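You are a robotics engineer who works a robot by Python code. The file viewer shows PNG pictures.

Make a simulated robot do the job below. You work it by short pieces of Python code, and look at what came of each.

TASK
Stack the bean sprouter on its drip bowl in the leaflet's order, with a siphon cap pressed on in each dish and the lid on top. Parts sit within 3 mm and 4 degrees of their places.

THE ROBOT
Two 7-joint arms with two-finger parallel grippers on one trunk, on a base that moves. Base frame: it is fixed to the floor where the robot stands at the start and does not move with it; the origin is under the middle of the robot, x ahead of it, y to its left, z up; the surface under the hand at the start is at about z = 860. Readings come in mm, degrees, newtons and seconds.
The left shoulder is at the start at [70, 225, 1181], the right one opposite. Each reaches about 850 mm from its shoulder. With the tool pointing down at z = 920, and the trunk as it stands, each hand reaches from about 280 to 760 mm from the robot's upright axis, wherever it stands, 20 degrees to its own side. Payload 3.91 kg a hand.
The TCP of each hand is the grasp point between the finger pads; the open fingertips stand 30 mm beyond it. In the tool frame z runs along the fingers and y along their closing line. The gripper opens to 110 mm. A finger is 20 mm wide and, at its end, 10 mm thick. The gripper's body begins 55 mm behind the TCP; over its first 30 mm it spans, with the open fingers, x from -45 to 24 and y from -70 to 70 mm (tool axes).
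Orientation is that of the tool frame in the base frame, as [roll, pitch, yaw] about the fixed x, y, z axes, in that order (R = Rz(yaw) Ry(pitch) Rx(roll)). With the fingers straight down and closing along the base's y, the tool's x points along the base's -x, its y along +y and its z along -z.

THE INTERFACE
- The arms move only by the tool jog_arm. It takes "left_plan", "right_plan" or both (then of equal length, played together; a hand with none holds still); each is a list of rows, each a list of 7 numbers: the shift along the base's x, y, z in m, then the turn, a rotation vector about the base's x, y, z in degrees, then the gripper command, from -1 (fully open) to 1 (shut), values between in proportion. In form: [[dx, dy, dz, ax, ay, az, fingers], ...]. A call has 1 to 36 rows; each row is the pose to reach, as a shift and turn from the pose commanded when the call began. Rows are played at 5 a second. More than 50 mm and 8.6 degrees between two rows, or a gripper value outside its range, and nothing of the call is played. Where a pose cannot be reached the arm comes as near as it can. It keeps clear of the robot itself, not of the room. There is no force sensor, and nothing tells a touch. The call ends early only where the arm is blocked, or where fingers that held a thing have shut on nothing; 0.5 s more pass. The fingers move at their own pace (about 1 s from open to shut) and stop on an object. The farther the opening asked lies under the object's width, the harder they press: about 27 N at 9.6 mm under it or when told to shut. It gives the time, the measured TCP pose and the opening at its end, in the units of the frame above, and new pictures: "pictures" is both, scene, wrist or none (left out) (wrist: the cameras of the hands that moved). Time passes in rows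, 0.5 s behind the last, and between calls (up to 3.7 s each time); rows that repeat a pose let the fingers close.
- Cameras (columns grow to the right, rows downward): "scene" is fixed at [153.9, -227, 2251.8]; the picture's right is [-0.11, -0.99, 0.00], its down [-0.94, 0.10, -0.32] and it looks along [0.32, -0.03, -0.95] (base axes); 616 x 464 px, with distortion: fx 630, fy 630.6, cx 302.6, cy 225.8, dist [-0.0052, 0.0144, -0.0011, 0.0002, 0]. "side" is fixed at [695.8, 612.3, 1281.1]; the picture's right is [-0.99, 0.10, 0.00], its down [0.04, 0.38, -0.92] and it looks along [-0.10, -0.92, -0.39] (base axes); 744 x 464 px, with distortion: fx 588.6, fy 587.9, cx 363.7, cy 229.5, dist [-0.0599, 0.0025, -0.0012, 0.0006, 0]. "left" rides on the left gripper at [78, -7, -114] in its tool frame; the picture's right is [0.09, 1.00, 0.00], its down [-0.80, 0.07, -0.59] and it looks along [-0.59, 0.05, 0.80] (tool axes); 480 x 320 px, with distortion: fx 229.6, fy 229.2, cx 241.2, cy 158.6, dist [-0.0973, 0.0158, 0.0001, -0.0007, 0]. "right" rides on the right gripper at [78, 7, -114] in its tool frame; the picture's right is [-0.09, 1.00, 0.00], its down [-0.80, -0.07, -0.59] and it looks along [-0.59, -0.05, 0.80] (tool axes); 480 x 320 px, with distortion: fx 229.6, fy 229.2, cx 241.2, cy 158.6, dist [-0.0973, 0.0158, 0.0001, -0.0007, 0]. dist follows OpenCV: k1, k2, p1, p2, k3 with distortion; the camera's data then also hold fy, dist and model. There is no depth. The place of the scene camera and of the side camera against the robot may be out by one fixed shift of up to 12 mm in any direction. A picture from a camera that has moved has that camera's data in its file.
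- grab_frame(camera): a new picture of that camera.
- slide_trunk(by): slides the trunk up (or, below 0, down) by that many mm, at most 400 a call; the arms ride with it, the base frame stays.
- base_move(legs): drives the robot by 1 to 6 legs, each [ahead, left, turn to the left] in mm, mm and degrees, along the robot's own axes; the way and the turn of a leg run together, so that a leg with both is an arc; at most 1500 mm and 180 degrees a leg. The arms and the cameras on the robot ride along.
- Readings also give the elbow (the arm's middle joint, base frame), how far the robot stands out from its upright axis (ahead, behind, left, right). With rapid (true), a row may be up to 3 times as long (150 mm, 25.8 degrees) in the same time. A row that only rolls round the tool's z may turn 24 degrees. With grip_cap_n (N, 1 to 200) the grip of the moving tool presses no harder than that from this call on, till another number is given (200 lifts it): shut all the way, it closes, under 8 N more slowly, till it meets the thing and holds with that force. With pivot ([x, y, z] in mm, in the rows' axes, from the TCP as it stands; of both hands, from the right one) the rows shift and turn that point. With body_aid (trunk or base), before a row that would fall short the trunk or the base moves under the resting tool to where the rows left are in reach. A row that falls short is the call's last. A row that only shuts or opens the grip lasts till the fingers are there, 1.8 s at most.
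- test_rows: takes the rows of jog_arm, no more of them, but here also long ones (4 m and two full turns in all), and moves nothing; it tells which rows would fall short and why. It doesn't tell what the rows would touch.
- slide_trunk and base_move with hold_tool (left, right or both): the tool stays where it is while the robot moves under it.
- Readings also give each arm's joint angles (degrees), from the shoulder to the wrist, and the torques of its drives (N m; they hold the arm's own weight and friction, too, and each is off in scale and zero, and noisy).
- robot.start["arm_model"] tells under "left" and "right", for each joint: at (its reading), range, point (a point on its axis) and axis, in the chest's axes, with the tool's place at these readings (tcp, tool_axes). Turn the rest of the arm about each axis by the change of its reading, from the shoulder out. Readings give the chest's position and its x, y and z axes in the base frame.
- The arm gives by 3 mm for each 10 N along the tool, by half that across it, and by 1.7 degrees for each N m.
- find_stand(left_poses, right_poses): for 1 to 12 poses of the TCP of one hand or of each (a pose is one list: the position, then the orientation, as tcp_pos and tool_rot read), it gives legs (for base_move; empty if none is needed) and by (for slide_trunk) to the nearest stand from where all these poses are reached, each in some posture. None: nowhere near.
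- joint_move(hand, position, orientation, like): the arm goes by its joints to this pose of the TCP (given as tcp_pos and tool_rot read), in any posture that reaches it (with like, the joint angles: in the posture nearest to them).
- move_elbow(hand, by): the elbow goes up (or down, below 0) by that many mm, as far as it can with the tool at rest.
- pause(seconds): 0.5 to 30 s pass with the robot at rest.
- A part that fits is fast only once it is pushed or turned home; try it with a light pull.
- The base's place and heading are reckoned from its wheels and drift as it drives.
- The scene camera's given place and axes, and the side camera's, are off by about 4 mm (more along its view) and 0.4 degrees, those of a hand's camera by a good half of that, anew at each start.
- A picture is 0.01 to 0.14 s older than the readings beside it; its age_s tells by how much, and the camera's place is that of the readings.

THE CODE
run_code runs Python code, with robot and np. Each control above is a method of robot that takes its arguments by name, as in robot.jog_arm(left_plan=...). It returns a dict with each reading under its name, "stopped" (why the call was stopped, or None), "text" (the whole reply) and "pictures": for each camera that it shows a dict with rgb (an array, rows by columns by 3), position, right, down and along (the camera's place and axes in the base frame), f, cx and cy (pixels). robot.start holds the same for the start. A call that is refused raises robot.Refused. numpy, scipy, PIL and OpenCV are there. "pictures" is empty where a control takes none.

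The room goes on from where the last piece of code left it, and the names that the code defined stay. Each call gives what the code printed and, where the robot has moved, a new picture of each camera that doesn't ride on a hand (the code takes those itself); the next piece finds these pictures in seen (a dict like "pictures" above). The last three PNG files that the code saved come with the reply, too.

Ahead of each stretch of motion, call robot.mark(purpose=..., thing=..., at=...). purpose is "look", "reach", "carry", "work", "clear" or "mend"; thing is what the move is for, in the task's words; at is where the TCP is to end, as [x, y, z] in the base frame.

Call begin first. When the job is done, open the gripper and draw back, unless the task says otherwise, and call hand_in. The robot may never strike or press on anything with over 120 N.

Request:
begin()

```text
The code runs in /workdir/runs/start0.
time_s: 0.0
left_tcp_pos: [524.4, 56.3, 1166.7]
left_tool_rot: [179.9, 0.0, -179.9]
left_gripper_width: 110.0
left_joint angles: [139.6, 4.0, -124.7, 71.0, -83.7, 55.3, 144.1]
left_joint torques: [15.1, 4.03, 2.57, -7.45, -0.16, -0.15, 0.09]
left_elbow: [273.0, 230.6, 1402.8]
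right_tcp_pos: [432.0, -276.2, 1163.8]
right_tool_rot: [179.9, 0.0, -180.0]
right_gripper_width: 110.1
right_joint angles: [-14.9, 143.8, 34.2, 105.6, -80.0, 51.1, 134.6]
right_joint torques: [9.63, 4.74, 6.04, -5.96, -0.09, -0.12, -0.01]
right_elbow: [150.1, -392.1, 1417.0]
trunk travel left (down, up): [-676.0, 264.0]
robot x, y, heading: [0.9, -0.7, -0.1]
stands out: [577.0, 265.0, 306.0, 475.0]
chest position: [5.0, -2.1, 1180.2]
chest axes: [[1.0, 0.0, -0.0039], [0.0, 1.0, 0.0011], [0.0039, -0.0011, 1.0]]
at 0 s; pictures: scene, side
```

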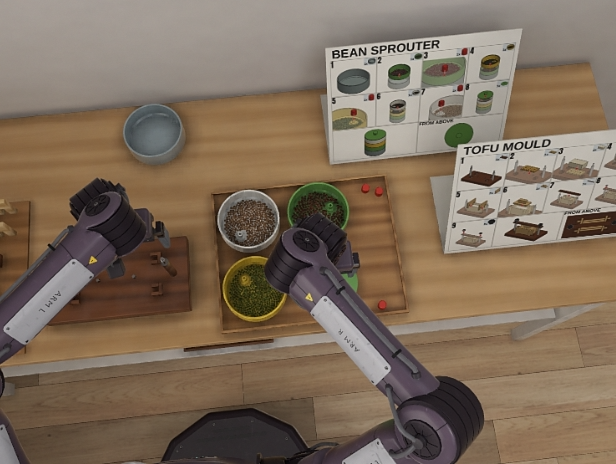

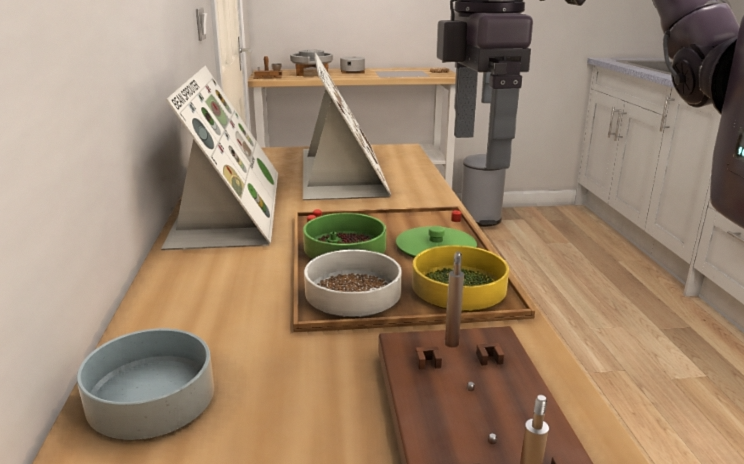

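```python
from PIL import Image
import cv2
print(robot.start.keys())
P={}
for c in ['scene','side','left','right']:
    r=robot.grab_frame(camera=c)
    P[c]=r['pictures'][c]
    print(c,{k:v for k,v in P[c].items() if k!='rgb'})
def save(img,name,box=None,s=1):
    im=Image.fromarray(np.asarray(img).astype(np.uint8))
    if box: im=im.crop(box)
    im=im.resize((int(im.width*s),int(im.height*s)),Image.BICUBIC)
    im.save(name)
save(P['scene']['rgb'],'a.png',(315,20,535,175),6)
save(P['left']['rgb'],'b.png',None,2.5)
save(P['right']['rgb'],'c.png',None,2.5)
print(robot.start['arm_model'])
```

```text
dict_keys(['stopped', 'text', 'time_s', 'left_tcp_pos', 'left_tool_rot', 'left_gripper_width', 'left_joint angles', 'left_joint torques', 'left_elbow', 'right_tcp_pos', 'right_tool_rot', 'right_gripper_width', 'right_joint angles', 'right_joint torques', 'right_elbow', 'trunk travel left (down, up)', 'robot x, y, heading', 'stands out', 'chest position', 'chest axes', 'pictures', 'arm_model'])
scene {'position': array([ 153.9, -227. , 2251.8]), 'right': array([-0.1067, -0.9943,  0.    ]), 'down': array([-0.9431,  0.1012, -0.3169]), 'along': array([ 0.3151, -0.0338, -0.9485]), 'f': 630.0, 'cx': 302.6, 'cy': 225.8, 'fy': 630.6, 'dist': array([-0.0052,  0.0144, -0.0011,  0.0002,  0.    ]), 'model': 'radial', 'age_s': 0.04}
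side {'position': array([ 695.8,  612.3, 1281.1]), 'right': array([-0.9946,  0.1041,  0.    ]), 'down': array([ 0.0401,  0.383 , -0.9229]), 'along': array([-0.0961, -0.9179, -0.3851]), 'f': 588.6, 'cx': 363.7, 'cy': 229.5, 'fy': 587.9, 'dist': array([-0.0599,  0.0025, -0.0012,  0.0006,  0.    ]), 'model': 'radial', 'age_s': 0.045}
left {'position': array([ 447.3,   48.2, 1280.7]), 'right': array([-0.0878,  0.9961,  0.002 ]), 'down': array([0.8019, 0.0694, 0.5933]), 'along': array([ 0.5909,  0.0538, -0.805 ]), 'f': 229.6, 'cx': 241.2, 'cy': 158.6, 'fy': 229.2, 'dist': array([-0.0973,  0.0158,  0.0001, -0.0007,  0.    ]), 'model': 'radial', 'age_s': 0.045}
right {'position': array([ 353.7, -267.5, 1276.8]), 'right': array([8.90e-02, 9.96e-01, 9.00e-04]), 'down': array([ 0.8001, -0.0721,  0.5954]), 'along': array([ 0.5931, -0.0522, -0.8034]), 'f': 229.6, 'cx': 241.2, 'cy': 158.6, 'fy': 229.2, 'dist': array([-0.0973,  0.0158,  0.0001, -0.0007,  0.    ]), 'model': 'radial', 'age_s': 0.017}
{'left': {'at': [139.56, 3.99, -124.68, 70.96, -83.72, 55.34, 144.12], 'range': [[-66.0, 170.0], [-23.0, 147.0], [-147.0, 147.0], [2.0, 144.0], [-84.0, 84.0], [-115.0, 115.0], [-172.0, 172.0]], 'point': [[65.4, 156.3, 0.3], [65.4, 226.3, 0.2], [123.4, 232.6, 68.8], [268.1, 231.0, 222.2], [464.1, 23.1, 222.6], [514.4, 59.2, 180.2], [514.7, 59.1, 125.2]], 'axis': [[0.0, -1.0, 0.0011], [-0.7636, 0.0007, 0.6457], [-0.6441, -0.0704, -0.7617], [0.6024, 0.567, -0.5618], [-0.4552, -0.3342, -0.8253], [-0.5858, 0.8104, -0.0051], [-0.007, 0.0012, 1.0]], 'slides': [False, False, False, False, False, False, False], 'tcp': [515.7, 59.0, -9.8], 'tool_axes': [[-1.0, 0.0003, -0.007], [0.0003, 1.0, -0.0012], [0.007, -0.0012, -1.0]]}, 'right': {'at': [-14.93, 143.77, 34.17, 105.6, -79.98, 51.12, 134.64], 'range':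 [[-66.0, 170.0], [-23.0, 147.0], [-147.0, 147.0], [2.0, 144.0], [-84.0, 84.0], [-115.0, 115.0], [-172.0, 172.0]], 'point': [[65.4, -153.7, 0.6], [65.4, -223.7, 0.7], [83.9, -276.8, 71.0], [144.6, -391.7, 237.2], [380.4, -230.9, 223.3], [421.7, -272.5, 176.6], [422.1, -272.6, 121.6]], 'axis': [[0.0, -1.0, 0.0011], [-0.9672, 0.0003, 0.2539], [0.2048, -0.5901, 0.7809], [-0.4192, 0.6681, 0.6148], [0.4351, -0.4465, 0.7819], [0.7118, 0.7024, 0.005], [0.0075, -0.0005, -1.0]], 'slides': [False, False, False, False, False, False, False], 'tcp': [423.1, -272.6, -13.4], 'tool_axes': [[-1.0, 0.0004, -0.0075], [0.0004, 1.0, -0.0005], [0.0075, -0.0005, -1.0]]}}
at 0 s; pictures: a.png, b.png, c.png
```

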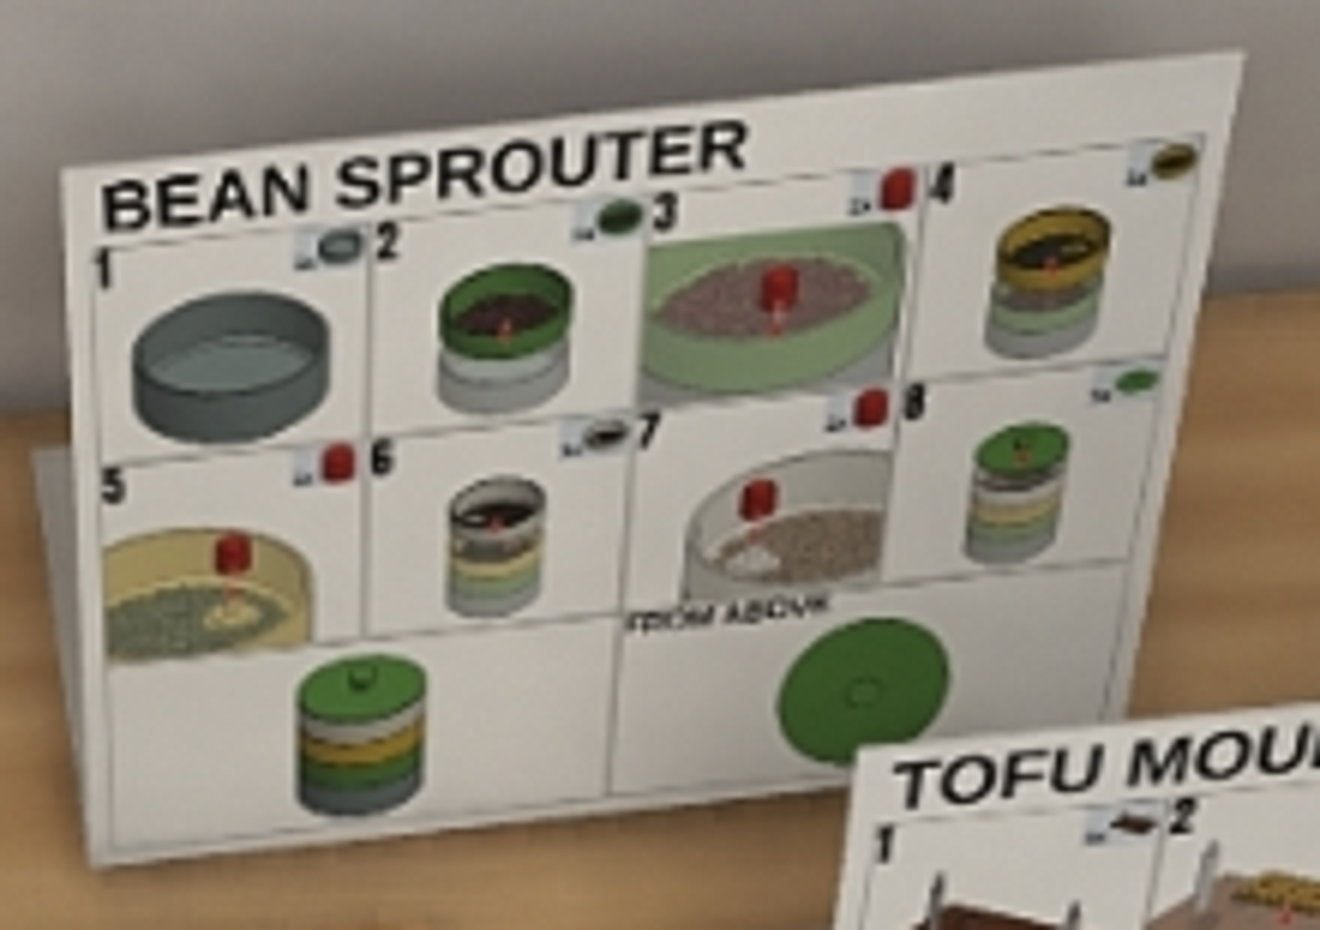

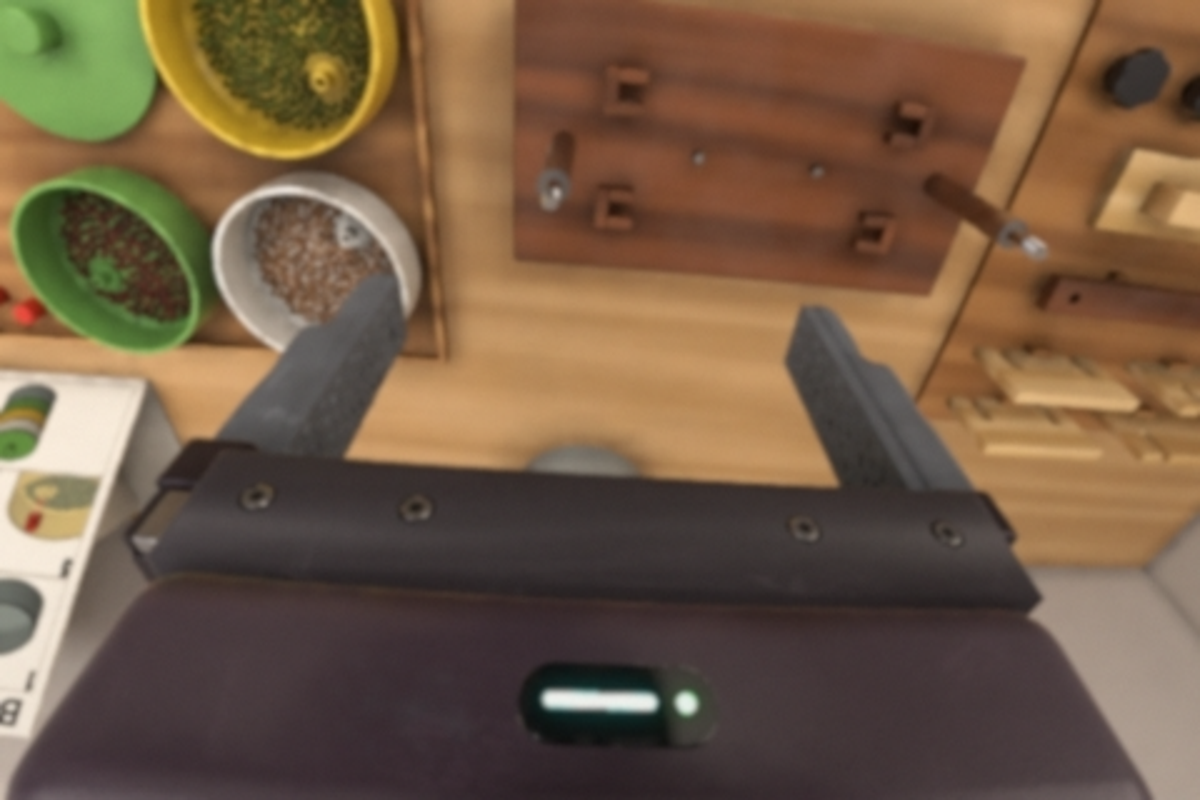

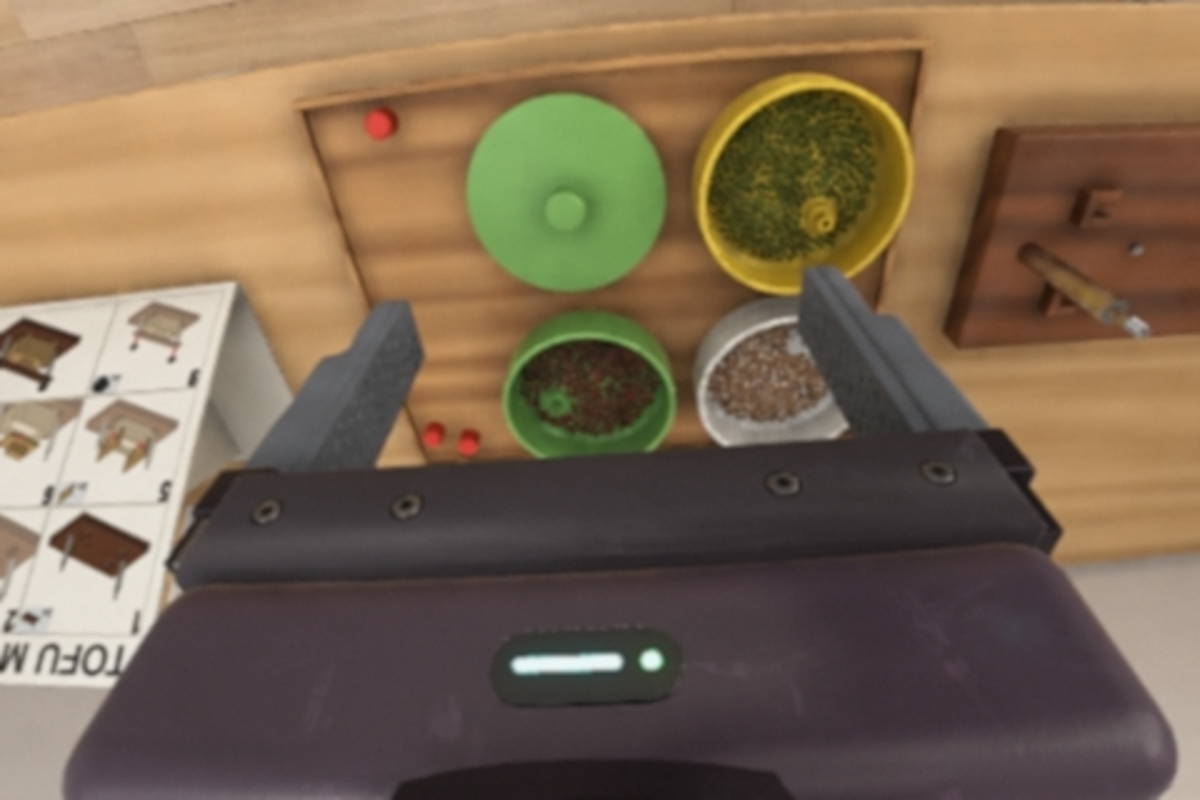

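```python
def avg(c,n=8):
    ims=[]
    for i in range(n):
        p=robot.grab_frame(camera=c)['pictures'][c]
        ims.append(p['rgb'].astype(float))
    p=dict(p); p['rgb']=np.mean(ims,0)
    return p
A0={c:avg(c,8) for c in ['scene','side','left','right']}
def save(img,name,box=None,s=1):
    im=Image.fromarray(np.clip(np.asarray(img)+0.5,0,255).astype(np.uint8))
    if box: im=im.crop(box)
    im=im.resize((int(im.width*s),int(im.height*s)),Image.LANCZOS)
    im.save(name)
save(A0['scene']['rgb'],'a.png',(110,90,420,345),4)
save(A0['side']['rgb'],'b.png',(280,190,550,340),5)
save(A0['side']['rgb'],'c.png',(60,310,240,450),6)
print(robot.grab_frame(camera='side').get('time_s'))
```

```text
None
at 0 s; pictures: a.png, b.png, c.png
```

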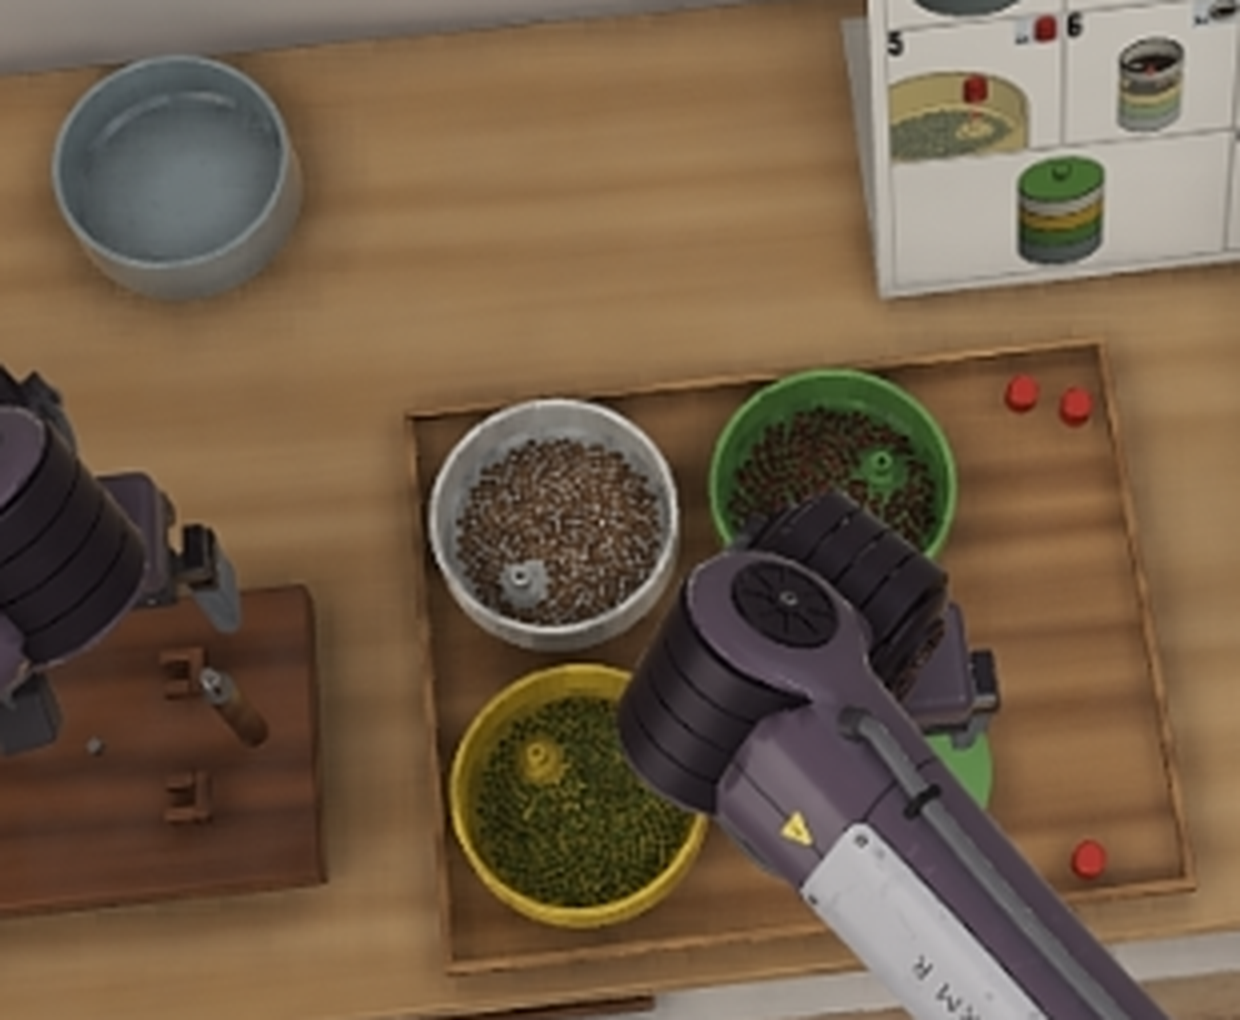

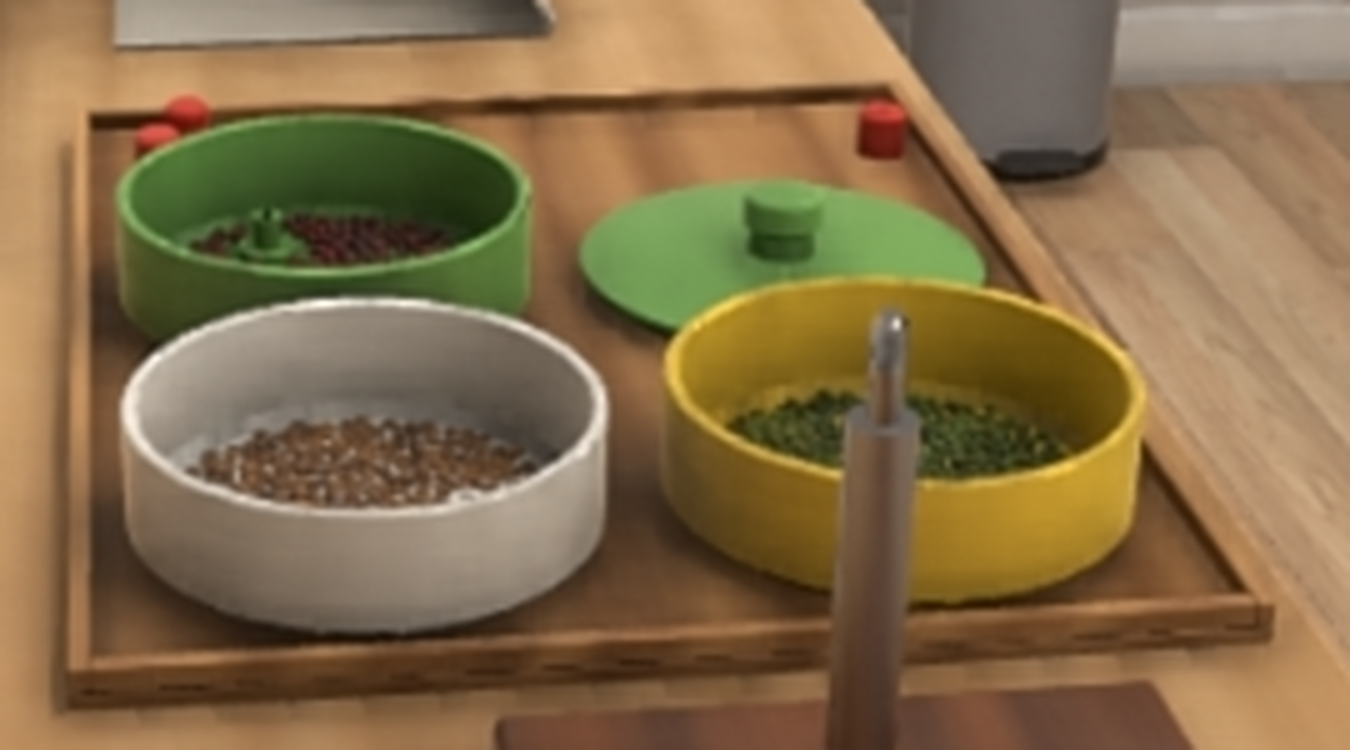

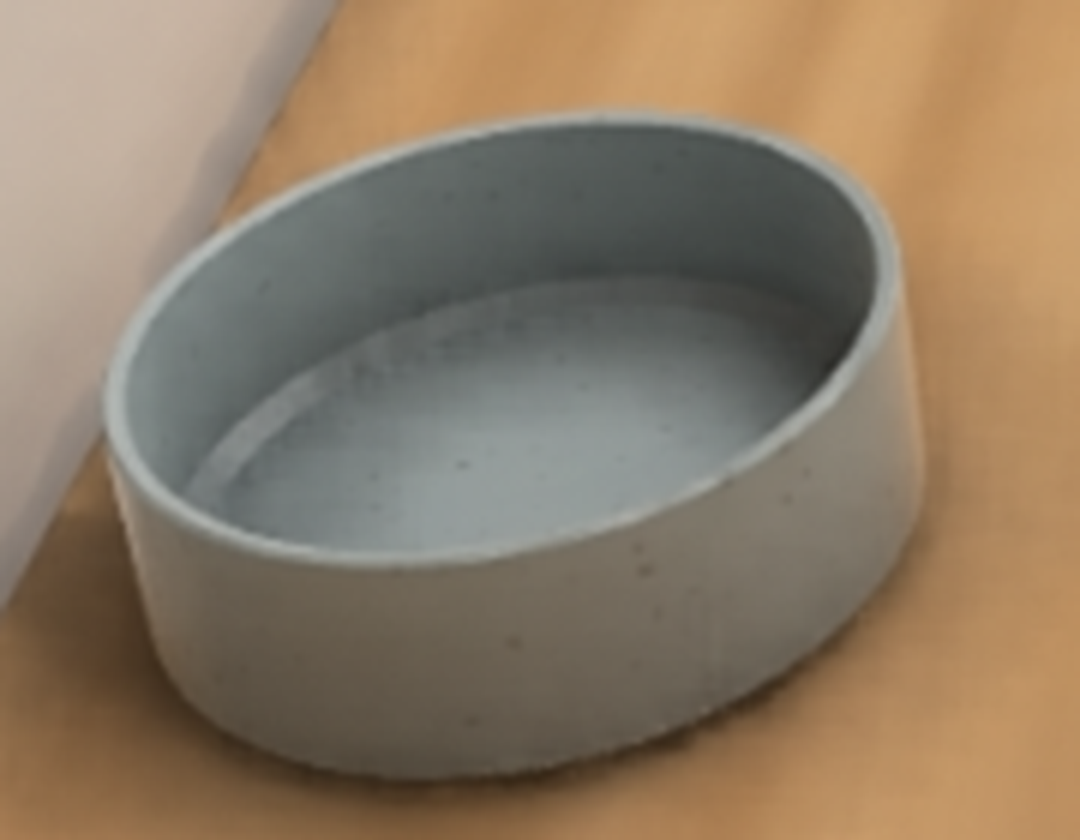

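```python
from scipy.optimize import least_squares
from scipy.spatial.transform import Rotation as Rot
from scipy import ndimage as ndi
def camR(p):
    R=np.array([p['right'],p['down'],p['along']],float)
    u,s,vt=np.linalg.svd(R); return u@vt
def proj(p,X):
    X=np.atleast_2d(np.asarray(X,float))
    c=(X-p['position'])@camR(p).T
    x=c[:,0]/c[:,2]; y=c[:,1]/c[:,2]
    k1,k2,p1,p2,k3=p['dist']; r2=x*x+y*y
    k=1+k1*r2+k2*r2**2+k3*r2**3
    xd=x*k+2*p1*x*y+p2*(r2+2*x*x); yd=y*k+p1*(r2+2*y*y)+2*p2*x*y
    return np.stack([p['f']*xd+p['cx'],p['fy']*yd+p['cy']],1)
def rays(p,uv):
    uv=np.atleast_2d(np.asarray(uv,float))
    K=np.array([[p['f'],0,p['cx']],[0,p['fy'],p['cy']],[0,0,1]])
    n=cv2.undistortPointsIter(uv.reshape(-1,1,2),K,np.array(p['dist']),None,None,(3,100,1e-9)).reshape(-1,2)
    d=np.c_[n,np.ones(len(n))]@camR(p)
    return d/np.linalg.norm(d,axis=1,keepdims=True)
def onz(p,uv,z):
    d=rays(p,uv); t=(z-p['position'][2])/d[:,2]
    return p['position']+d*t[:,None]
def tri(obs):
    M=np.zeros((3,3)); b=np.zeros(3)
    for p,uv in obs:
        d=rays(p,uv)[0]; Q=np.eye(3)-np.outer(d,d); M+=Q; b+=Q@p['position']
    X=np.linalg.solve(M,b)
    return X,[np.round(proj(p,X)[0]-uv,1) for p,uv in obs]
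np.set_printoptions(precision=2,suppress=True,linewidth=150)
def px(u,v,box,s): return np.array([(u+0.5)/s-0.5+box[0],(v+0.5)/s-0.5+box[1]])
sc=lambda u,v:(A0['scene'],px(u,v,(110,90),4))
sd=lambda u,v:(A0['side'],px(u,v,(280,190),5))
lf=lambda u,v:(A0['left'],px(u,v,(0,0),2.5))
rt=lambda u,v:(A0['right'],px(u,v,(0,0),2.5))
print('cap near',tri([sc(1089,856),sd(882,112),rt(379,124)]))
print('green tube',tri([sc(882,459),sd(267,213),rt(559,405),lf(99,274)]))
print('white tube',tri([sc(520,576),sd(463,496),lf(347,232)]))
print('yellow tube',tri([sc(537,752),rt(824,220),lf(320,74)]))
print('post',tri([sc(211,682),sd(890,318),rt(1141,329),lf(551,200)]))
print('knob',tri([sd(783,196),rt(565,210),lf(25,30)]))
print('tray c1',tri([sc(406,414),sd(68,675),lf(447,360)]))
print('tray c2',tri([sc(447,972),sd(1272,603),rt(926,42)]))
print('tray c3',tri([sc(1194,886),sd(897,82),rt(296,104)]))
for nm,a in dict(bowl=[(54,172),(292,160),(175,55),(175,270)],white=[(430,520),(678,515),(555,398),(555,635)],green=[(710,487),(958,485),(832,368)],yellow=[(452,790),(580,663),(580,915)]).items():
    print(nm,[onz(*sc(*q),910)[0] for q in a])
```

```text
cap near (array([ 410.85, -426.37,  874.2 ]), [array([-2.1,  0.8]), array([-1.7,  0.1]), array([-2.9, -0.8])])
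green tube (array([ 652.91, -338.71,  879.63]), [array([-2.6,  1.1]), array([-1.4, -0.1]), array([-2.6,  0.6]), array([-0.3, -0.5])])
white tube (array([ 607.48, -128.5 ,  877.01]), [array([-0.9, -0. ]), array([-1. ,  0.3]), array([-1.3, -0.9])])
yellow tube (array([ 501.42, -127.6 ,  884.21]), [array([-2.3,  0.1]), array([-2. , -0.1]), array([-1.4, -0. ])])
post (array([ 529.81,   28.72, 1005.25]), [array([-3.2, -2. ]), array([-0.7, -1.9]), array([-2.9, -1.4]), array([-1.8, -3.8])])
knob (array([ 477.13, -304.55,  894.34]), [array([-1.5, -1. ]), array([-0.1,  0. ]), array([ 1. , -1.9])])
tray c1 (array([721.05, -66.22, 863.39]), [array([-1.7, -0.6]), array([-1.4, -0.1]), array([-1.7, -1.8])])
tray c2 (array([389.08, -67.39, 865.86]), [array([-2.4, -0.4]), array([-1.7, -1.3]), array([-2.3, -2.4])])
tray c3 (array([ 390.55, -483.36,  864.48]), [array([-2.1,  0.5]), array([-2.1,  0.2]), array([-3.3, -1.8])])
bowl [array([875.26, 122.08, 910.  ]), array([868.16, -18.12, 910.  ]), array([945.61,  48.47, 910.  ]), array([804.27,  53.03, 910.  ])]
white [array([634.74, -84.89, 910.  ]), array([ 622.82, -224.08,  910.  ]), array([ 700.84, -160.79,  910.  ]), array([ 560.  , -149.53,  910.  ])]
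green [array([ 637.57, -243.68,  910.  ]), array([ 623.78, -383.32,  910.  ]), array([ 702.32, -320.58,  910.  ])]
yellow [array([478.43, -86.81, 910.  ]), array([ 542.46, -161.99,  910.  ]), array([ 402.93, -150.38,  910.  ])]
at 0 s; pictures: none, as the robot has not moved
```

```python
AM=robot.start['arm_model']
def fk(h,q):
    m=AM[h]; R=np.eye(3); t=np.zeros(3); pts=[];axs=[]
    for i in range(7):
        a=np.array(m['axis'][i]); a=a/np.linalg.norm(a); p=np.array(m['point'][i])
        pts.append(R@p+t); axs.append(R@a)
        th=np.radians(q[i]-m['at'][i]); K=np.array([[0,-a[2],a[1]],[a[2],0,-a[0]],[-a[1],a[0],0]])
        Ri=np.eye(3)+np.sin(th)*K+(1-np.cos(th))*K@K
        t=R@(p-Ri@p)+t; R=R@Ri
    T=np.array(m['tool_axes']).T
    u,s,vt=np.linalg.svd(T)
    return R@np.array(m['tcp'])+t, R@(u@vt), np.array(pts), np.array(axs)
def Rdown(psi): # psi=0: start orientation (camera on -x side)
    return Rot.from_euler('z',psi,degrees=True).as_matrix()@np.diag([-1.,1,-1])
def ik(h,pos,Rm,q0,iters=80):
    rg=np.array(AM[h]['range']); mid=rg.mean(1); half=(rg[:,1]-rg[:,0])/2
    q=np.array(q0,float)
    for k in range(iters):
        p,R,pts,axs=fk(h,q)
        e=np.r_[(pos-p)/300,Rot.from_matrix(Rm@R.T).as_rotvec()]
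        J=np.r_[np.cross(axs,p-pts).T/300,axs.T]
        Jp=J.T@np.linalg.inv(J@J.T+1e-3*np.eye(6))
        s=(q-mid)/half
        dq=Jp@e+((np.eye(7)-Jp@J)@(-0.3*s**7) if k<iters-10 else 0)
        dq*=min(1,0.25/max(1e-9,np.abs(dq).max()))
        q=np.clip(q+np.degrees(dq),rg[:,0],rg[:,1])
    return q,np.linalg.norm(e)*300,np.minimum(q-rg[:,0],rg[:,1]-q).min(),pts
def tochest(st,pos,psi):
    Rz=Rot.from_euler('z',-st[2],degrees=True).as_matrix()
    return Rz@(np.array(pos,float)-[st[0],st[1],0])-[4,-1.4,1180+st[3]],Rdown(psi-st[2])
T={'green':(580,-270,920),'capfar':(690,-430,900),'capnear':(410,-426,900),'yellow':(470,-155,920),'lid':(477,-305,910),'bowl':(873,52,960),'bowlfar':(900,52,1090)}
for st in [(100,100,30,0),(100,150,40,0),(130,60,30,0),(100,50,45,0)]:
    print(st)
    for n,p in T.items():
        out=[]
        for psi in [-90,-45,0,45,90,135]:
            q,e,m,_=ik('right',*tochest(st,p,psi),AM['right']['at'],50)
            out.append('%4d:%s'%(psi,('%3d'%m if e<1 else ' --')))
        print('  ',n.ljust(8),*out)
print(onz(A0['scene'],[(230,342),(500,313),(0,366),(200,100),(0,119)],860))
print('leaflets',onz(A0['scene'],[(330,164),(457,151),(446,253),(616,236),(430,177)],860))
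```

```text
(100, 100, 30, 0)
   green     -90: --  -45:  9    0: 21   45: 20   90: 20  135: 20
   capfar    -90:  4  -45: 19    0: 29   45: 31   90: 32  135: 35
   capnear   -90: --  -45:  0    0:  1   45:  1   90:  1  135:  1
   yellow    -90: --  -45: --    0: --   45: --   90: --  135: --
   lid       -90: --  -45:  7    0:  6   45:  6   90:  6  135:  6
   bowl      -90: --  -45: --    0: --   45: --   90: --  135: --
   bowlfar   -90: --  -45: --    0: --   45: --   90: --  135: --
(100, 150, 40, 0)
   green     -90: --  -45: 11    0: 10   45:  9   90:  9  135:  9
   capfar    -90:  9  -45: 23    0: 32   45: 34   90: 37  135: 40
   capnear   -90: --  -45: --    0:  2   45:  3   90:  3  135:  3
   yellow    -90: --  -45: --    0: --   45: --   90: --  135: --
   lid       -90: --  -45: --    0: --   45: --   90: --  135: --
   bowl      -90: --  -45:  0    0:  9   45:  8   90:  8  135:  8
   bowlfar   -90: --  -45: --    0: --   45: --   90: --  135: --
(130, 60, 30, 0)
   green     -90: --  -45:  1    0: 19   45: 19   90: 19  135: 18
   capfar    -90: --  -45: 18    0: 29   45: 31   90: 31  135: 30
   capnear   -90: --  -45: --    0: --   45: --   90: --  135: --
   yellow    -90: --  -45: --    0: --   45: --   90: --  135: --
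   lid       -90: --  -45: --    0:  2   45:  2   90:  2  135:  2
   bowl      -90: --  -45: --    0: --   45: --   90: --  135: --
   bowlfar   -90: --  -45: --    0: --   45: --   90: --  135: --
(100, 50, 45, 0)
   green     -90: --  -45:  6    0:  6   45:  5   90:  5  135:  5
   capfar    -90:  0  -45: 20    0: 27   45: 27   90: 26  135: 26
   capnear   -90: --  -45: --    0: --   45:  7   90:  9  135:  9
   yellow    -90: --  -45: --    0: --   45: --   90: --  135: --
   lid       -90: --  -45: --    0: --   45: --   90: --  135: --
   bowl      -90: --  -45: --    0:  6   45:  6   90:  5  135:  5
   bowlfar   -90: --  -45: --    0: --   45: --   90: --  135: --
[[ 366.    -89.43  860.  ]
 [ 365.72 -691.93  860.  ]
 [ 367.25  410.61  860.  ]
 [ 972.22  -57.3   860.  ]
 [ 971.72  436.81  860.  ]]
leaflets [[ 765.03 -358.92  860.  ]
 [ 766.16 -669.26  860.  ]
 [ 515.61 -597.02  860.  ]
 [ 513.62 -995.86  860.  ]
 [ 705.88 -592.56  860.  ]]
at 0 s; pictures: none, as the robot has not moved
```

```python
import time
def ik5(h,pos,q0,iters=60,zd=np.array([0,0,-1.])):
    rg=np.array(AM[h]['range']); mid=rg.mean(1); half=(rg[:,1]-rg[:,0])/2
    q=np.array(q0,float); q[6]=0
    for k in range(iters):
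        p,R,pts,axs=fk(h,q)
        e=np.r_[(pos-p)/300,np.cross(R[:,2],zd)[:2]]
        J=np.r_[np.cross(axs,p-pts).T/300,axs.T[:2]][:,:6]
        Jp=J.T@np.linalg.inv(J@J.T+2e-4*np.eye(5))
        s=((q-mid)/half)[:6]
        dq=Jp@e+((np.eye(6)-Jp@J)@(-0.2*s**7) if k<iters-12 else 0)
        dq*=min(1,0.25/max(1e-9,np.abs(dq).max()))
        q[:6]=np.clip(q[:6]+np.degrees(dq),rg[:6,0],rg[:6,1])
    return q,np.linalg.norm(e)*300,np.minimum(q-rg[:,0],rg[:,1]-q).min(),pts,np.degrees(np.arctan2(-R[1,0],-R[0,0]))
t=time.time()
for az in [-110,-80,-40,0]:
    print('az',az)
    for dz in [-120,-200,-280,-360]:
        out=[];q=np.array(AM['right']['at'])
        for r in [200,250,300,350,450,550,575,600,625]:
            pos=np.array([65.4+r*np.cos(np.radians(az)),-223.7+r*np.sin(np.radians(az)),dz])
            q,e,m,_,ps=ik5('right',pos,AM['right']['at'],45)
            out.append('%4d:%s'%(r,('%3d(%4d)'%(m,ps) if e<1 else ' --      ')))
        print('  ',dz,*out)
print(time.time()-t)
for p in [[905,52,950],[905,52,1080]]:
    print(robot.find_stand(right_poses=[p+[180,0,180],[410,-426,900,180,0,180],[690,-430,900,180,0,180],[470,-220,920,180,0,180]])['text'])
```

```text
az -110
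   -120  200: --        250: --        300: --        350: --        450: --        550:  8(  24)  575: 14(  21)  600: 22(  21)  625: 26(  34)
   -200  200: --        250: --        300: --        350: --        450: --        550: 10(  25)  575: 17(  22)  600: 22(  19)  625: 21(  32)
   -280  200: --        250: --        300: --        350: --        450: --        550: 14(  25)  575: 20(  20)  600: 23(  19)  625:  7(  41)
   -360  200: --        250: --        300:  8(  67)  350:  9(  64)  450:  8(  47)  550: 18(  23)  575: 18(  16)  600:  0(  32)  625:  0( -76)
az -80
   -120  200: --        250: --        300: --        350: --        450:  6(  63)  550: 18(  57)  575: 22(  55)  600: 27(  53)  625: 30(  63)
   -200  200: --        250: --        300: --        350:  3(  75)  450: 13(  67)  550: 26(  59)  575: 26(  56)  600: 26(  52)  625: 31(  62)
   -280  200: --        250:  1(  85)  300:  6(  81)  350: 10(  77)  450: 21(  69)  550: 26(  57)  575: 25(  54)  600: 28(  53)  625: 29(  75)
   -360  200:  3(  90)  250: 11(  87)  300: 17(  84)  350: 21(  81)  450: 30(  73)  550: 33(  59)  575: 24(  48)  600: 15(  43)  625:  8(  66)
az -40
   -120  200: --        250:  4( 124)  300: 12( 119)  350: 13( 114)  450: 13( 104)  550:  7(  94)  575:  4(  95)  600:  1( 106)  625:  0( 126)
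   -200  200: --        250:  2( 126)  300: 12( 122)  350: 21( 117)  450: 21( 108)  550: 13(  99)  575: 10( 101)  600:  6( 109)  625:  3( 126)
   -280  200: --        250:  5( 125)  300: 15( 121)  350: 25( 117)  450: 28( 108)  550: 12( 107)  575:  7( 111)  600:  1( 120)  625: --      
   -360  200:  4( 124)  250: 12( 121)  300: 21( 117)  350: 26( 112)  450: 19( 112)  550:  0( 119)  575: --        600: --        625: --      
az 0
   -120  200: --        250:  4( 165)  300: 11( 160)  350:  7( 154)  450: --        550: --        575: --        600: --        625: --      
   -200  200: --        250:  2( 167)  300: 12( 162)  350:  9( 157)  450:  0( 145)  550: --        575: --        600: --        625: --      
   -280  200: --        250:  5( 166)  300: 12( 162)  350:  8( 158)  450: --        550: --        575: --        600: --        625: --      
   -360  200:  3( 166)  250:  7( 163)  300:  5( 160)  350:  3( 157)  450: --        550: --        575: --        600: --        625: --      
1.3411190509796143
legs: [[225.0, 150.0, 0.0], [0.0, 0.0, 30.0]]
by: 0.0
legs: [[225.0, 150.0, 0.0], [0.0, 0.0, 30.0]]
by: 0.0
at 0 s; pictures: scene, side
```

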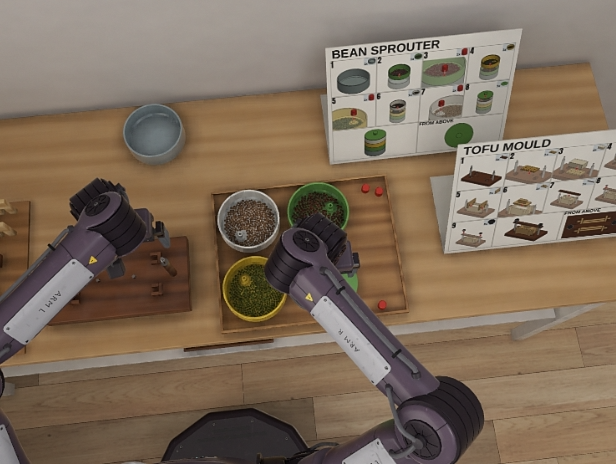

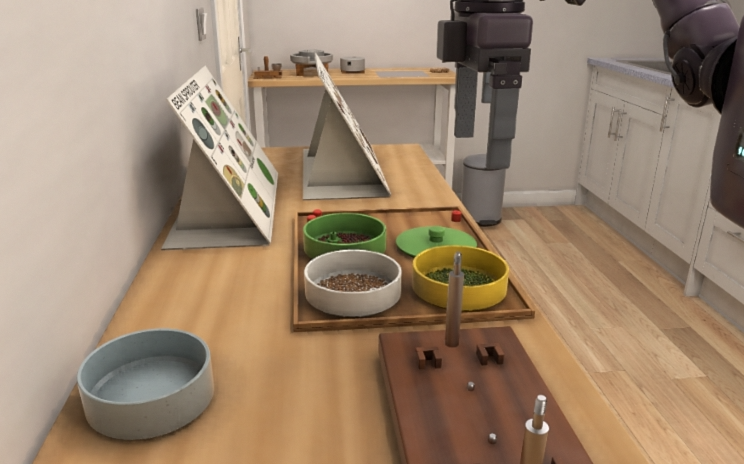

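```python
rng=np.random.default_rng(0)
rg=np.array(AM['right']['range'])
for az,r,dz in [(-20,500,-200),(10,480,-200),(-90,300,-280),(-110,450,-280),(-60,550,-280)]:
    pos=np.array([65.4+r*np.cos(np.radians(az)),-223.7+r*np.sin(np.radians(az)),dz]); S=[]
    for k in range(60):
        q,e,m,pts,ps=ik5('right',pos,rng.uniform(rg[:,0],rg[:,1]),90)
        if e<1 and not any(np.abs(q-s[0]).max()<30 for s in S): S.append((q,m,pts[3]))
    print(az,r,dz)
    for q,m,el in S: print('   ',q.round(0),round(m),el.round(0))
save(A0['scene']['rgb'],'a.png',(0,290,616,464),2.2)
save(A0['side']['rgb'],'b.png',(400,0,744,240),4)
```

```text
-20 500 -200
    [119.  -9. 124.  80.  67.  33.   0.] 14 [ 332. -192.  137.]
    [-47. 139.  26.  82. -62.  36.   0.] 8 [ 249. -412.  147.]
    [ 120.   49. -129.   76.  -80.   22.    0.] 4 [ 251. -441.   96.]
10 480 -200
    [ 118.   23. -123.   85.  -72.   28.    0.] 12 [ 319. -325.  127.]
-90 300 -280
    [131.  31.  92. 130.  49.  12.   0.] 14 [ 252. -395.  163.]
-110 450 -280
    [137.  64.  70.  93.  65.  18.   0.] 19 [ 139. -501.   91.]
    [  25.  140. -116.   99.   -8.   34.    0.] 7 [ -35. -431.  194.]
    [ -25.  121. -116.   95.   52.   25.    0.] 26 [ 114. -491.  130.]
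-60 550 -280
    [  22.   35.   50.   72.    7. -113.    0.] 2 [ 167. -410. -213.]
    [-31. 115. -16.  65. -51.  39.   0.] 32 [ 143. -499.   95.]
    [114.  39. 117.  63.  58.  35.   0.] 26 [ 273. -425.   82.]
at 0 s; pictures: a.png, b.png
```

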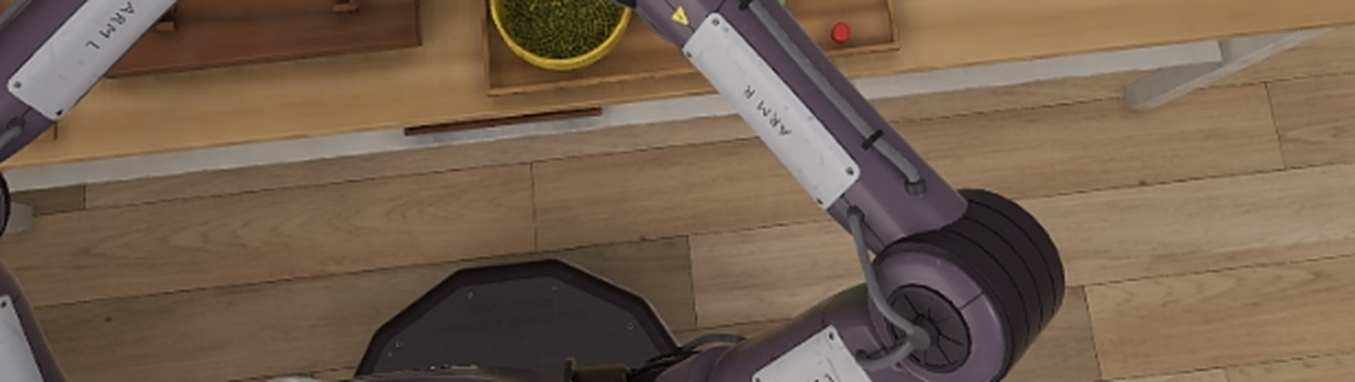

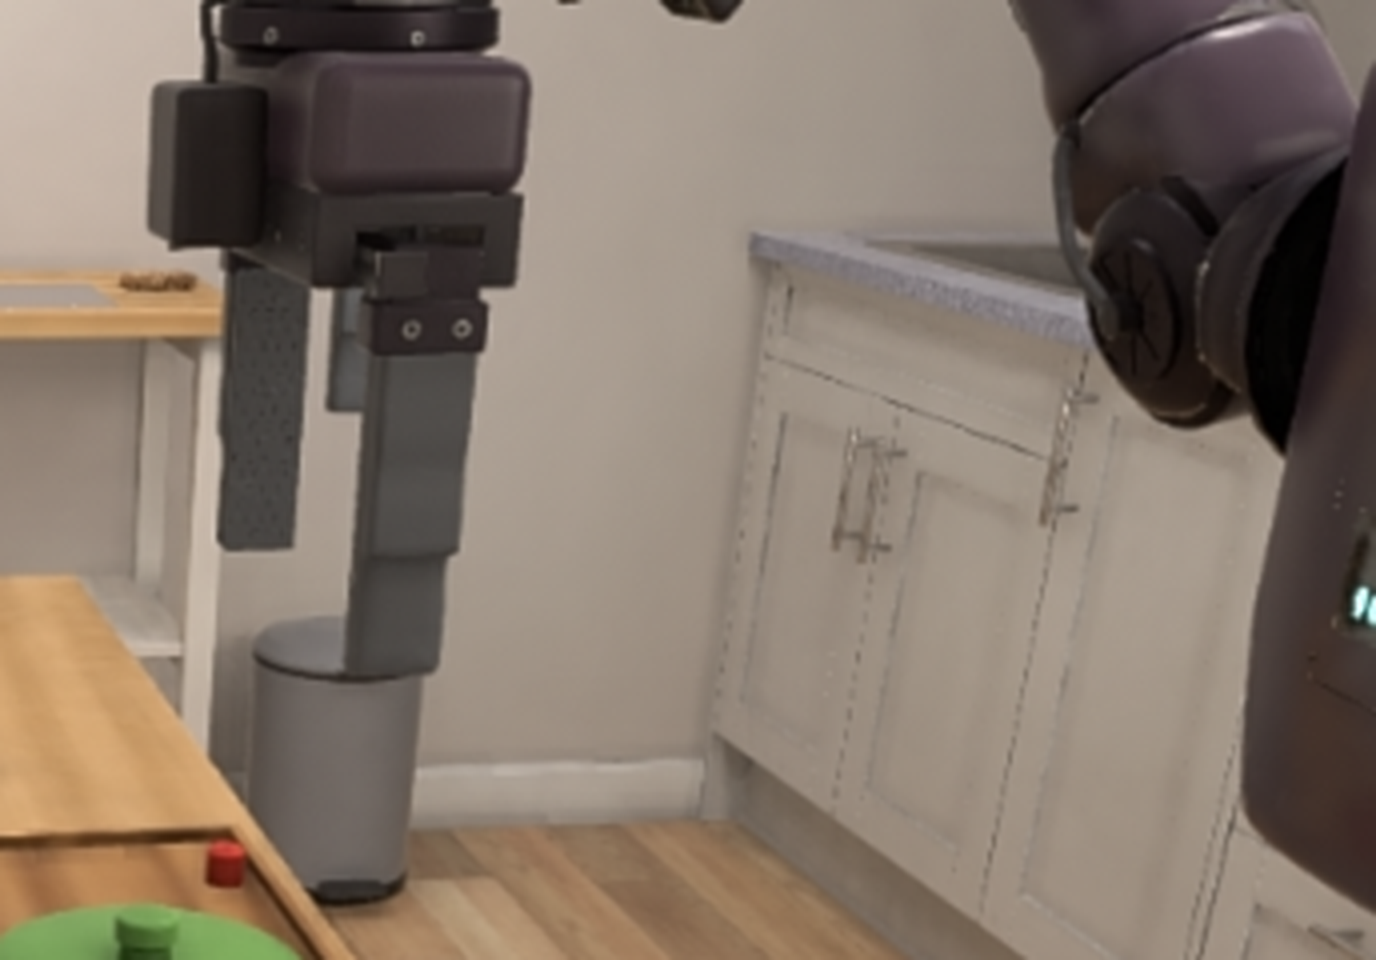

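```python
T={'green':(590,-270,920),'capfar':(690,-430,905),'capnear':(410,-426,905),'capnearup':(430,-400,980),'yellow':(500,-215,920),'yellowup':(520,-200,990),'white':(600,-210,920),'lid':(477,-305,910),'lidup':(500,-290,1000),'mid':(680,-130,1080),'bowl':(873,52,960),'bowlfar':(893,80,1110)}
res=[]
t=time.time()
for x in [140,190]:
  for y in [150,210,270,330]:
    for hd in [30,40,50,60]:
      for tz in [30,90]:
        st=(x,y,hd,tz); ms=[]
        for n,p in T.items():
            q,e,m,_,ps=ik5('right',tochest(st,p,0)[0],AM['right']['at'],35)
            ms.append(m if e<1 else -e)
        res.append((min(ms),st,np.round(ms)))
res.sort(key=lambda r:-r[0])
print(list(T))
for r in res[:14]: print(r)
for r in [r for r in res if r[1][0]==140][:5]: print(r)
print(time.time()-t)
```

```text
['green', 'capfar', 'capnear', 'capnearup', 'yellow', 'yellowup', 'white', 'lid', 'lidup', 'mid', 'bowl', 'bowlfar']
(np.float64(0.02011045532108824), (190, 270, 30, 90), array([22., 17., 12.,  5.,  8.,  0., 21.,  9.,  1., 15., 14., 10.]))
(np.float64(-18.91647696130799), (140, 210, 30, 90), array([ 27.,  13.,  11.,   5.,  14.,   8.,  28.,  13.,   5.,  20.,   1., -19.]))
(np.float64(-22.22289043060202), (190, 210, 30, 90), array([ 20.,  37.,   6., -17.,   8.,  -5.,  21.,   7., -22.,  16.,  10.,   6.]))
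(np.float64(-34.48213750508951), (190, 270, 30, 30), array([ 15.,  27.,   8.,   3.,  -9., -34.,  14.,   2., -26.,   9.,  18.,   4.]))
(np.float64(-40.191841431517325), (140, 270, 30, 90), array([ 29., -40.,  19.,  12.,  14.,   8.,  28.,  16.,   9.,  20.,   3.,   2.]))
(np.float64(-47.45592687268073), (190, 150, 30, 90), array([ 20.,  38.,   4., -47.,  10.,   1.,  22.,   7., -38.,  18.,   6.,   1.]))
(np.float64(-47.90903522448682), (190, 330, 30, 30), array([ 20., -48.,  15.,  10.,   2., -15.,  17.,   8.,   3.,  10.,  22.,   6.]))
(np.float64(-56.246448606163845), (190, 210, 30, 30), array([ 13.,  25.,  -8., -54., -20., -31.,  14., -11., -56.,  10.,  14.,   1.]))
(np.float64(-56.28639058644814), (190, 330, 30, 90), array([ 26., -56.,  -8.,  15.,   9.,   3.,  23.,  13.,   7.,  16.,  16.,  12.]))
(np.float64(-58.39695739661825), (140, 210, 40, 90), array([ 16., -47.,   0., -58.,   5., -31.,  17.,   5., -40.,  13.,  14.,  11.]))
(np.float64(-59.385551720466374), (140, 210, 30, 30), array([ 20.,  35.,   6.,   0.,   6.,   3.,  21.,   5.,   0.,  13.,   6., -59.]))
(np.float64(-60.97559991976197), (140, 150, 30, 90), array([ 27.,  26.,   8.,  -4.,  15.,  10.,  29.,  13.,   4.,  21., -14., -61.]))
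(np.float64(-91.62555049219696), (140, 210, 40, 30), array([ 10.,  29., -59., -92., -37., -68.,  10., -28., -84.,   8.,  21.,   5.]))
(np.float64(-105.11345922274913), (140, 150, 30, 30), array([  20.,   21.,    0.,  -48.,    7.,    5.,   22.,    3.,   -7.,   14.,    1., -105.]))
(np.float64(-18.91647696130799), (140, 210, 30, 90), array([ 27.,  13.,  11.,   5.,  14.,   8.,  28.,  13.,   5.,  20.,   1., -19.]))
(np.float64(-40.191841431517325), (140, 270, 30, 90), array([ 29., -40.,  19.,  12.,  14.,   8.,  28.,  16.,   9.,  20.,   3.,   2.]))
(np.float64(-58.39695739661825), (140, 210, 40, 90), array([ 16., -47.,   0., -58.,   5., -31.,  17.,   5., -40.,  13.,  14.,  11.]))
(np.float64(-59.385551720466374), (140, 210, 30, 30), array([ 20.,  35.,   6.,   0.,   6.,   3.,  21.,   5.,   0.,  13.,   6., -59.]))
(np.float64(-60.97559991976197), (140, 150, 30, 90), array([ 27.,  26.,   8.,  -4.,  15.,  10.,  29.,  13.,   4.,  21., -14., -61.]))
5.630286931991577
at 0 s; pictures: none, as the robot has not moved
```

```python
res=[]
t=time.time()
for x in [160,190,215]:
  for y in [190,220,250,280]:
    for hd in [10,17,24,30]:
      for tz in [70,110,150]:
        st=(x,y,hd,tz); ms=[]
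        for n,p in T.items():
            q,e,m,_,ps=ik5('right',tochest(st,p,0)[0],AM['right']['at'],35)
            ms.append(m if e<1 else -e)
        res.append((min(ms),st,np.round(ms)))
res.sort(key=lambda r:-r[0])
print(list(T))
for xx in [160,190,215]:
  for r in [r for r in res if r[1][0]==xx][:6]: print(r)
print(time.time()-t)
```

```text
['green', 'capfar', 'capnear', 'capnearup', 'yellow', 'yellowup', 'white', 'lid', 'lidup', 'mid', 'bowl', 'bowlfar']
(np.float64(3.7574579683059426), (160, 250, 30, 110), array([28., 10., 14.,  8., 15.,  7., 28., 15.,  6., 20.,  4.,  5.]))
(np.float64(2.497122414917527), (160, 220, 30, 110), array([27., 17., 12.,  5., 15.,  7., 28., 14.,  4., 21.,  2.,  3.]))
(np.float64(2.3294972549366264), (160, 250, 30, 70), array([23.,  7., 11.,  5.,  8.,  3., 23.,  9.,  2., 16.,  9.,  2.]))
(np.float64(0.4345220340625815), (160, 190, 30, 110), array([27., 30., 10.,  2., 16.,  8., 28., 14.,  3., 21.,  1.,  0.]))
(np.float64(0.19748458005958014), (160, 220, 30, 70), array([22., 14.,  8.,  1.,  8.,  3., 23.,  8.,  1., 16.,  8.,  0.]))
(np.float64(-14.42885326268175), (160, 190, 30, 70), array([ 21.,  23.,   5., -14.,   8.,   3.,  23.,   7.,  -6.,  17.,   6., -12.]))
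(np.float64(2.5301861464582984), (190, 250, 30, 150), array([30., 16., 13.,  8., 19.,  8., 31., 16.,  6., 22.,  3., 11.]))
(np.float64(1.9531272493914003), (190, 250, 24, 110), array([30., 13., 17., 10., 17., 10., 30., 17.,  8., 22.,  2.,  2.]))
(np.float64(1.5610327207683952), (190, 250, 30, 110), array([24., 24., 11.,  4., 11.,  2., 24., 11.,  2., 17.,  9., 10.]))
(np.float64(1.3779557083380496), (190, 280, 24, 70), array([26.,  8., 18., 11., 11.,  6., 25., 13.,  6., 17.,  9.,  1.]))
(np.float64(1.180189937107471), (190, 220, 30, 150), array([30., 34., 11.,  5., 20.,  8., 31., 17.,  5., 22.,  1.,  9.]))
(np.float64(-1.3000873134870277), (190, 220, 30, 110), array([23., 37.,  9.,  1., 11.,  2., 24., 10., -1., 18.,  8.,  8.]))
(np.float64(5.839346241469826), (215, 280, 24, 110), array([28., 12., 17., 10., 14.,  6., 27., 15.,  6., 19.,  8.,  8.]))
(np.float64(4.1998199138861025), (215, 250, 24, 110), array([27., 19., 14.,  7., 14.,  5., 27., 14.,  4., 20.,  6.,  6.]))
(np.float64(3.474242883034009), (215, 250, 30, 150), array([27., 27., 11.,  5., 16.,  5., 28., 14.,  3., 18.,  7., 15.]))
(np.float64(2.525901783525285), (215, 220, 24, 110), array([26., 30., 11.,  3., 15.,  5., 27., 13.,  3., 20.,  4.,  4.]))
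(np.float64(2.419714630583826), (215, 220, 30, 150), array([27., 36.,  9.,  2., 17.,  5., 28., 14.,  2., 19.,  5., 12.]))
(np.float64(1.4821519392727112), (215, 280, 24, 70), array([23., 10., 15.,  8.,  7.,  1., 22., 10.,  3., 15., 13.,  5.]))
13.193096160888672
at 0 s; pictures: none, as the robot has not moved
```

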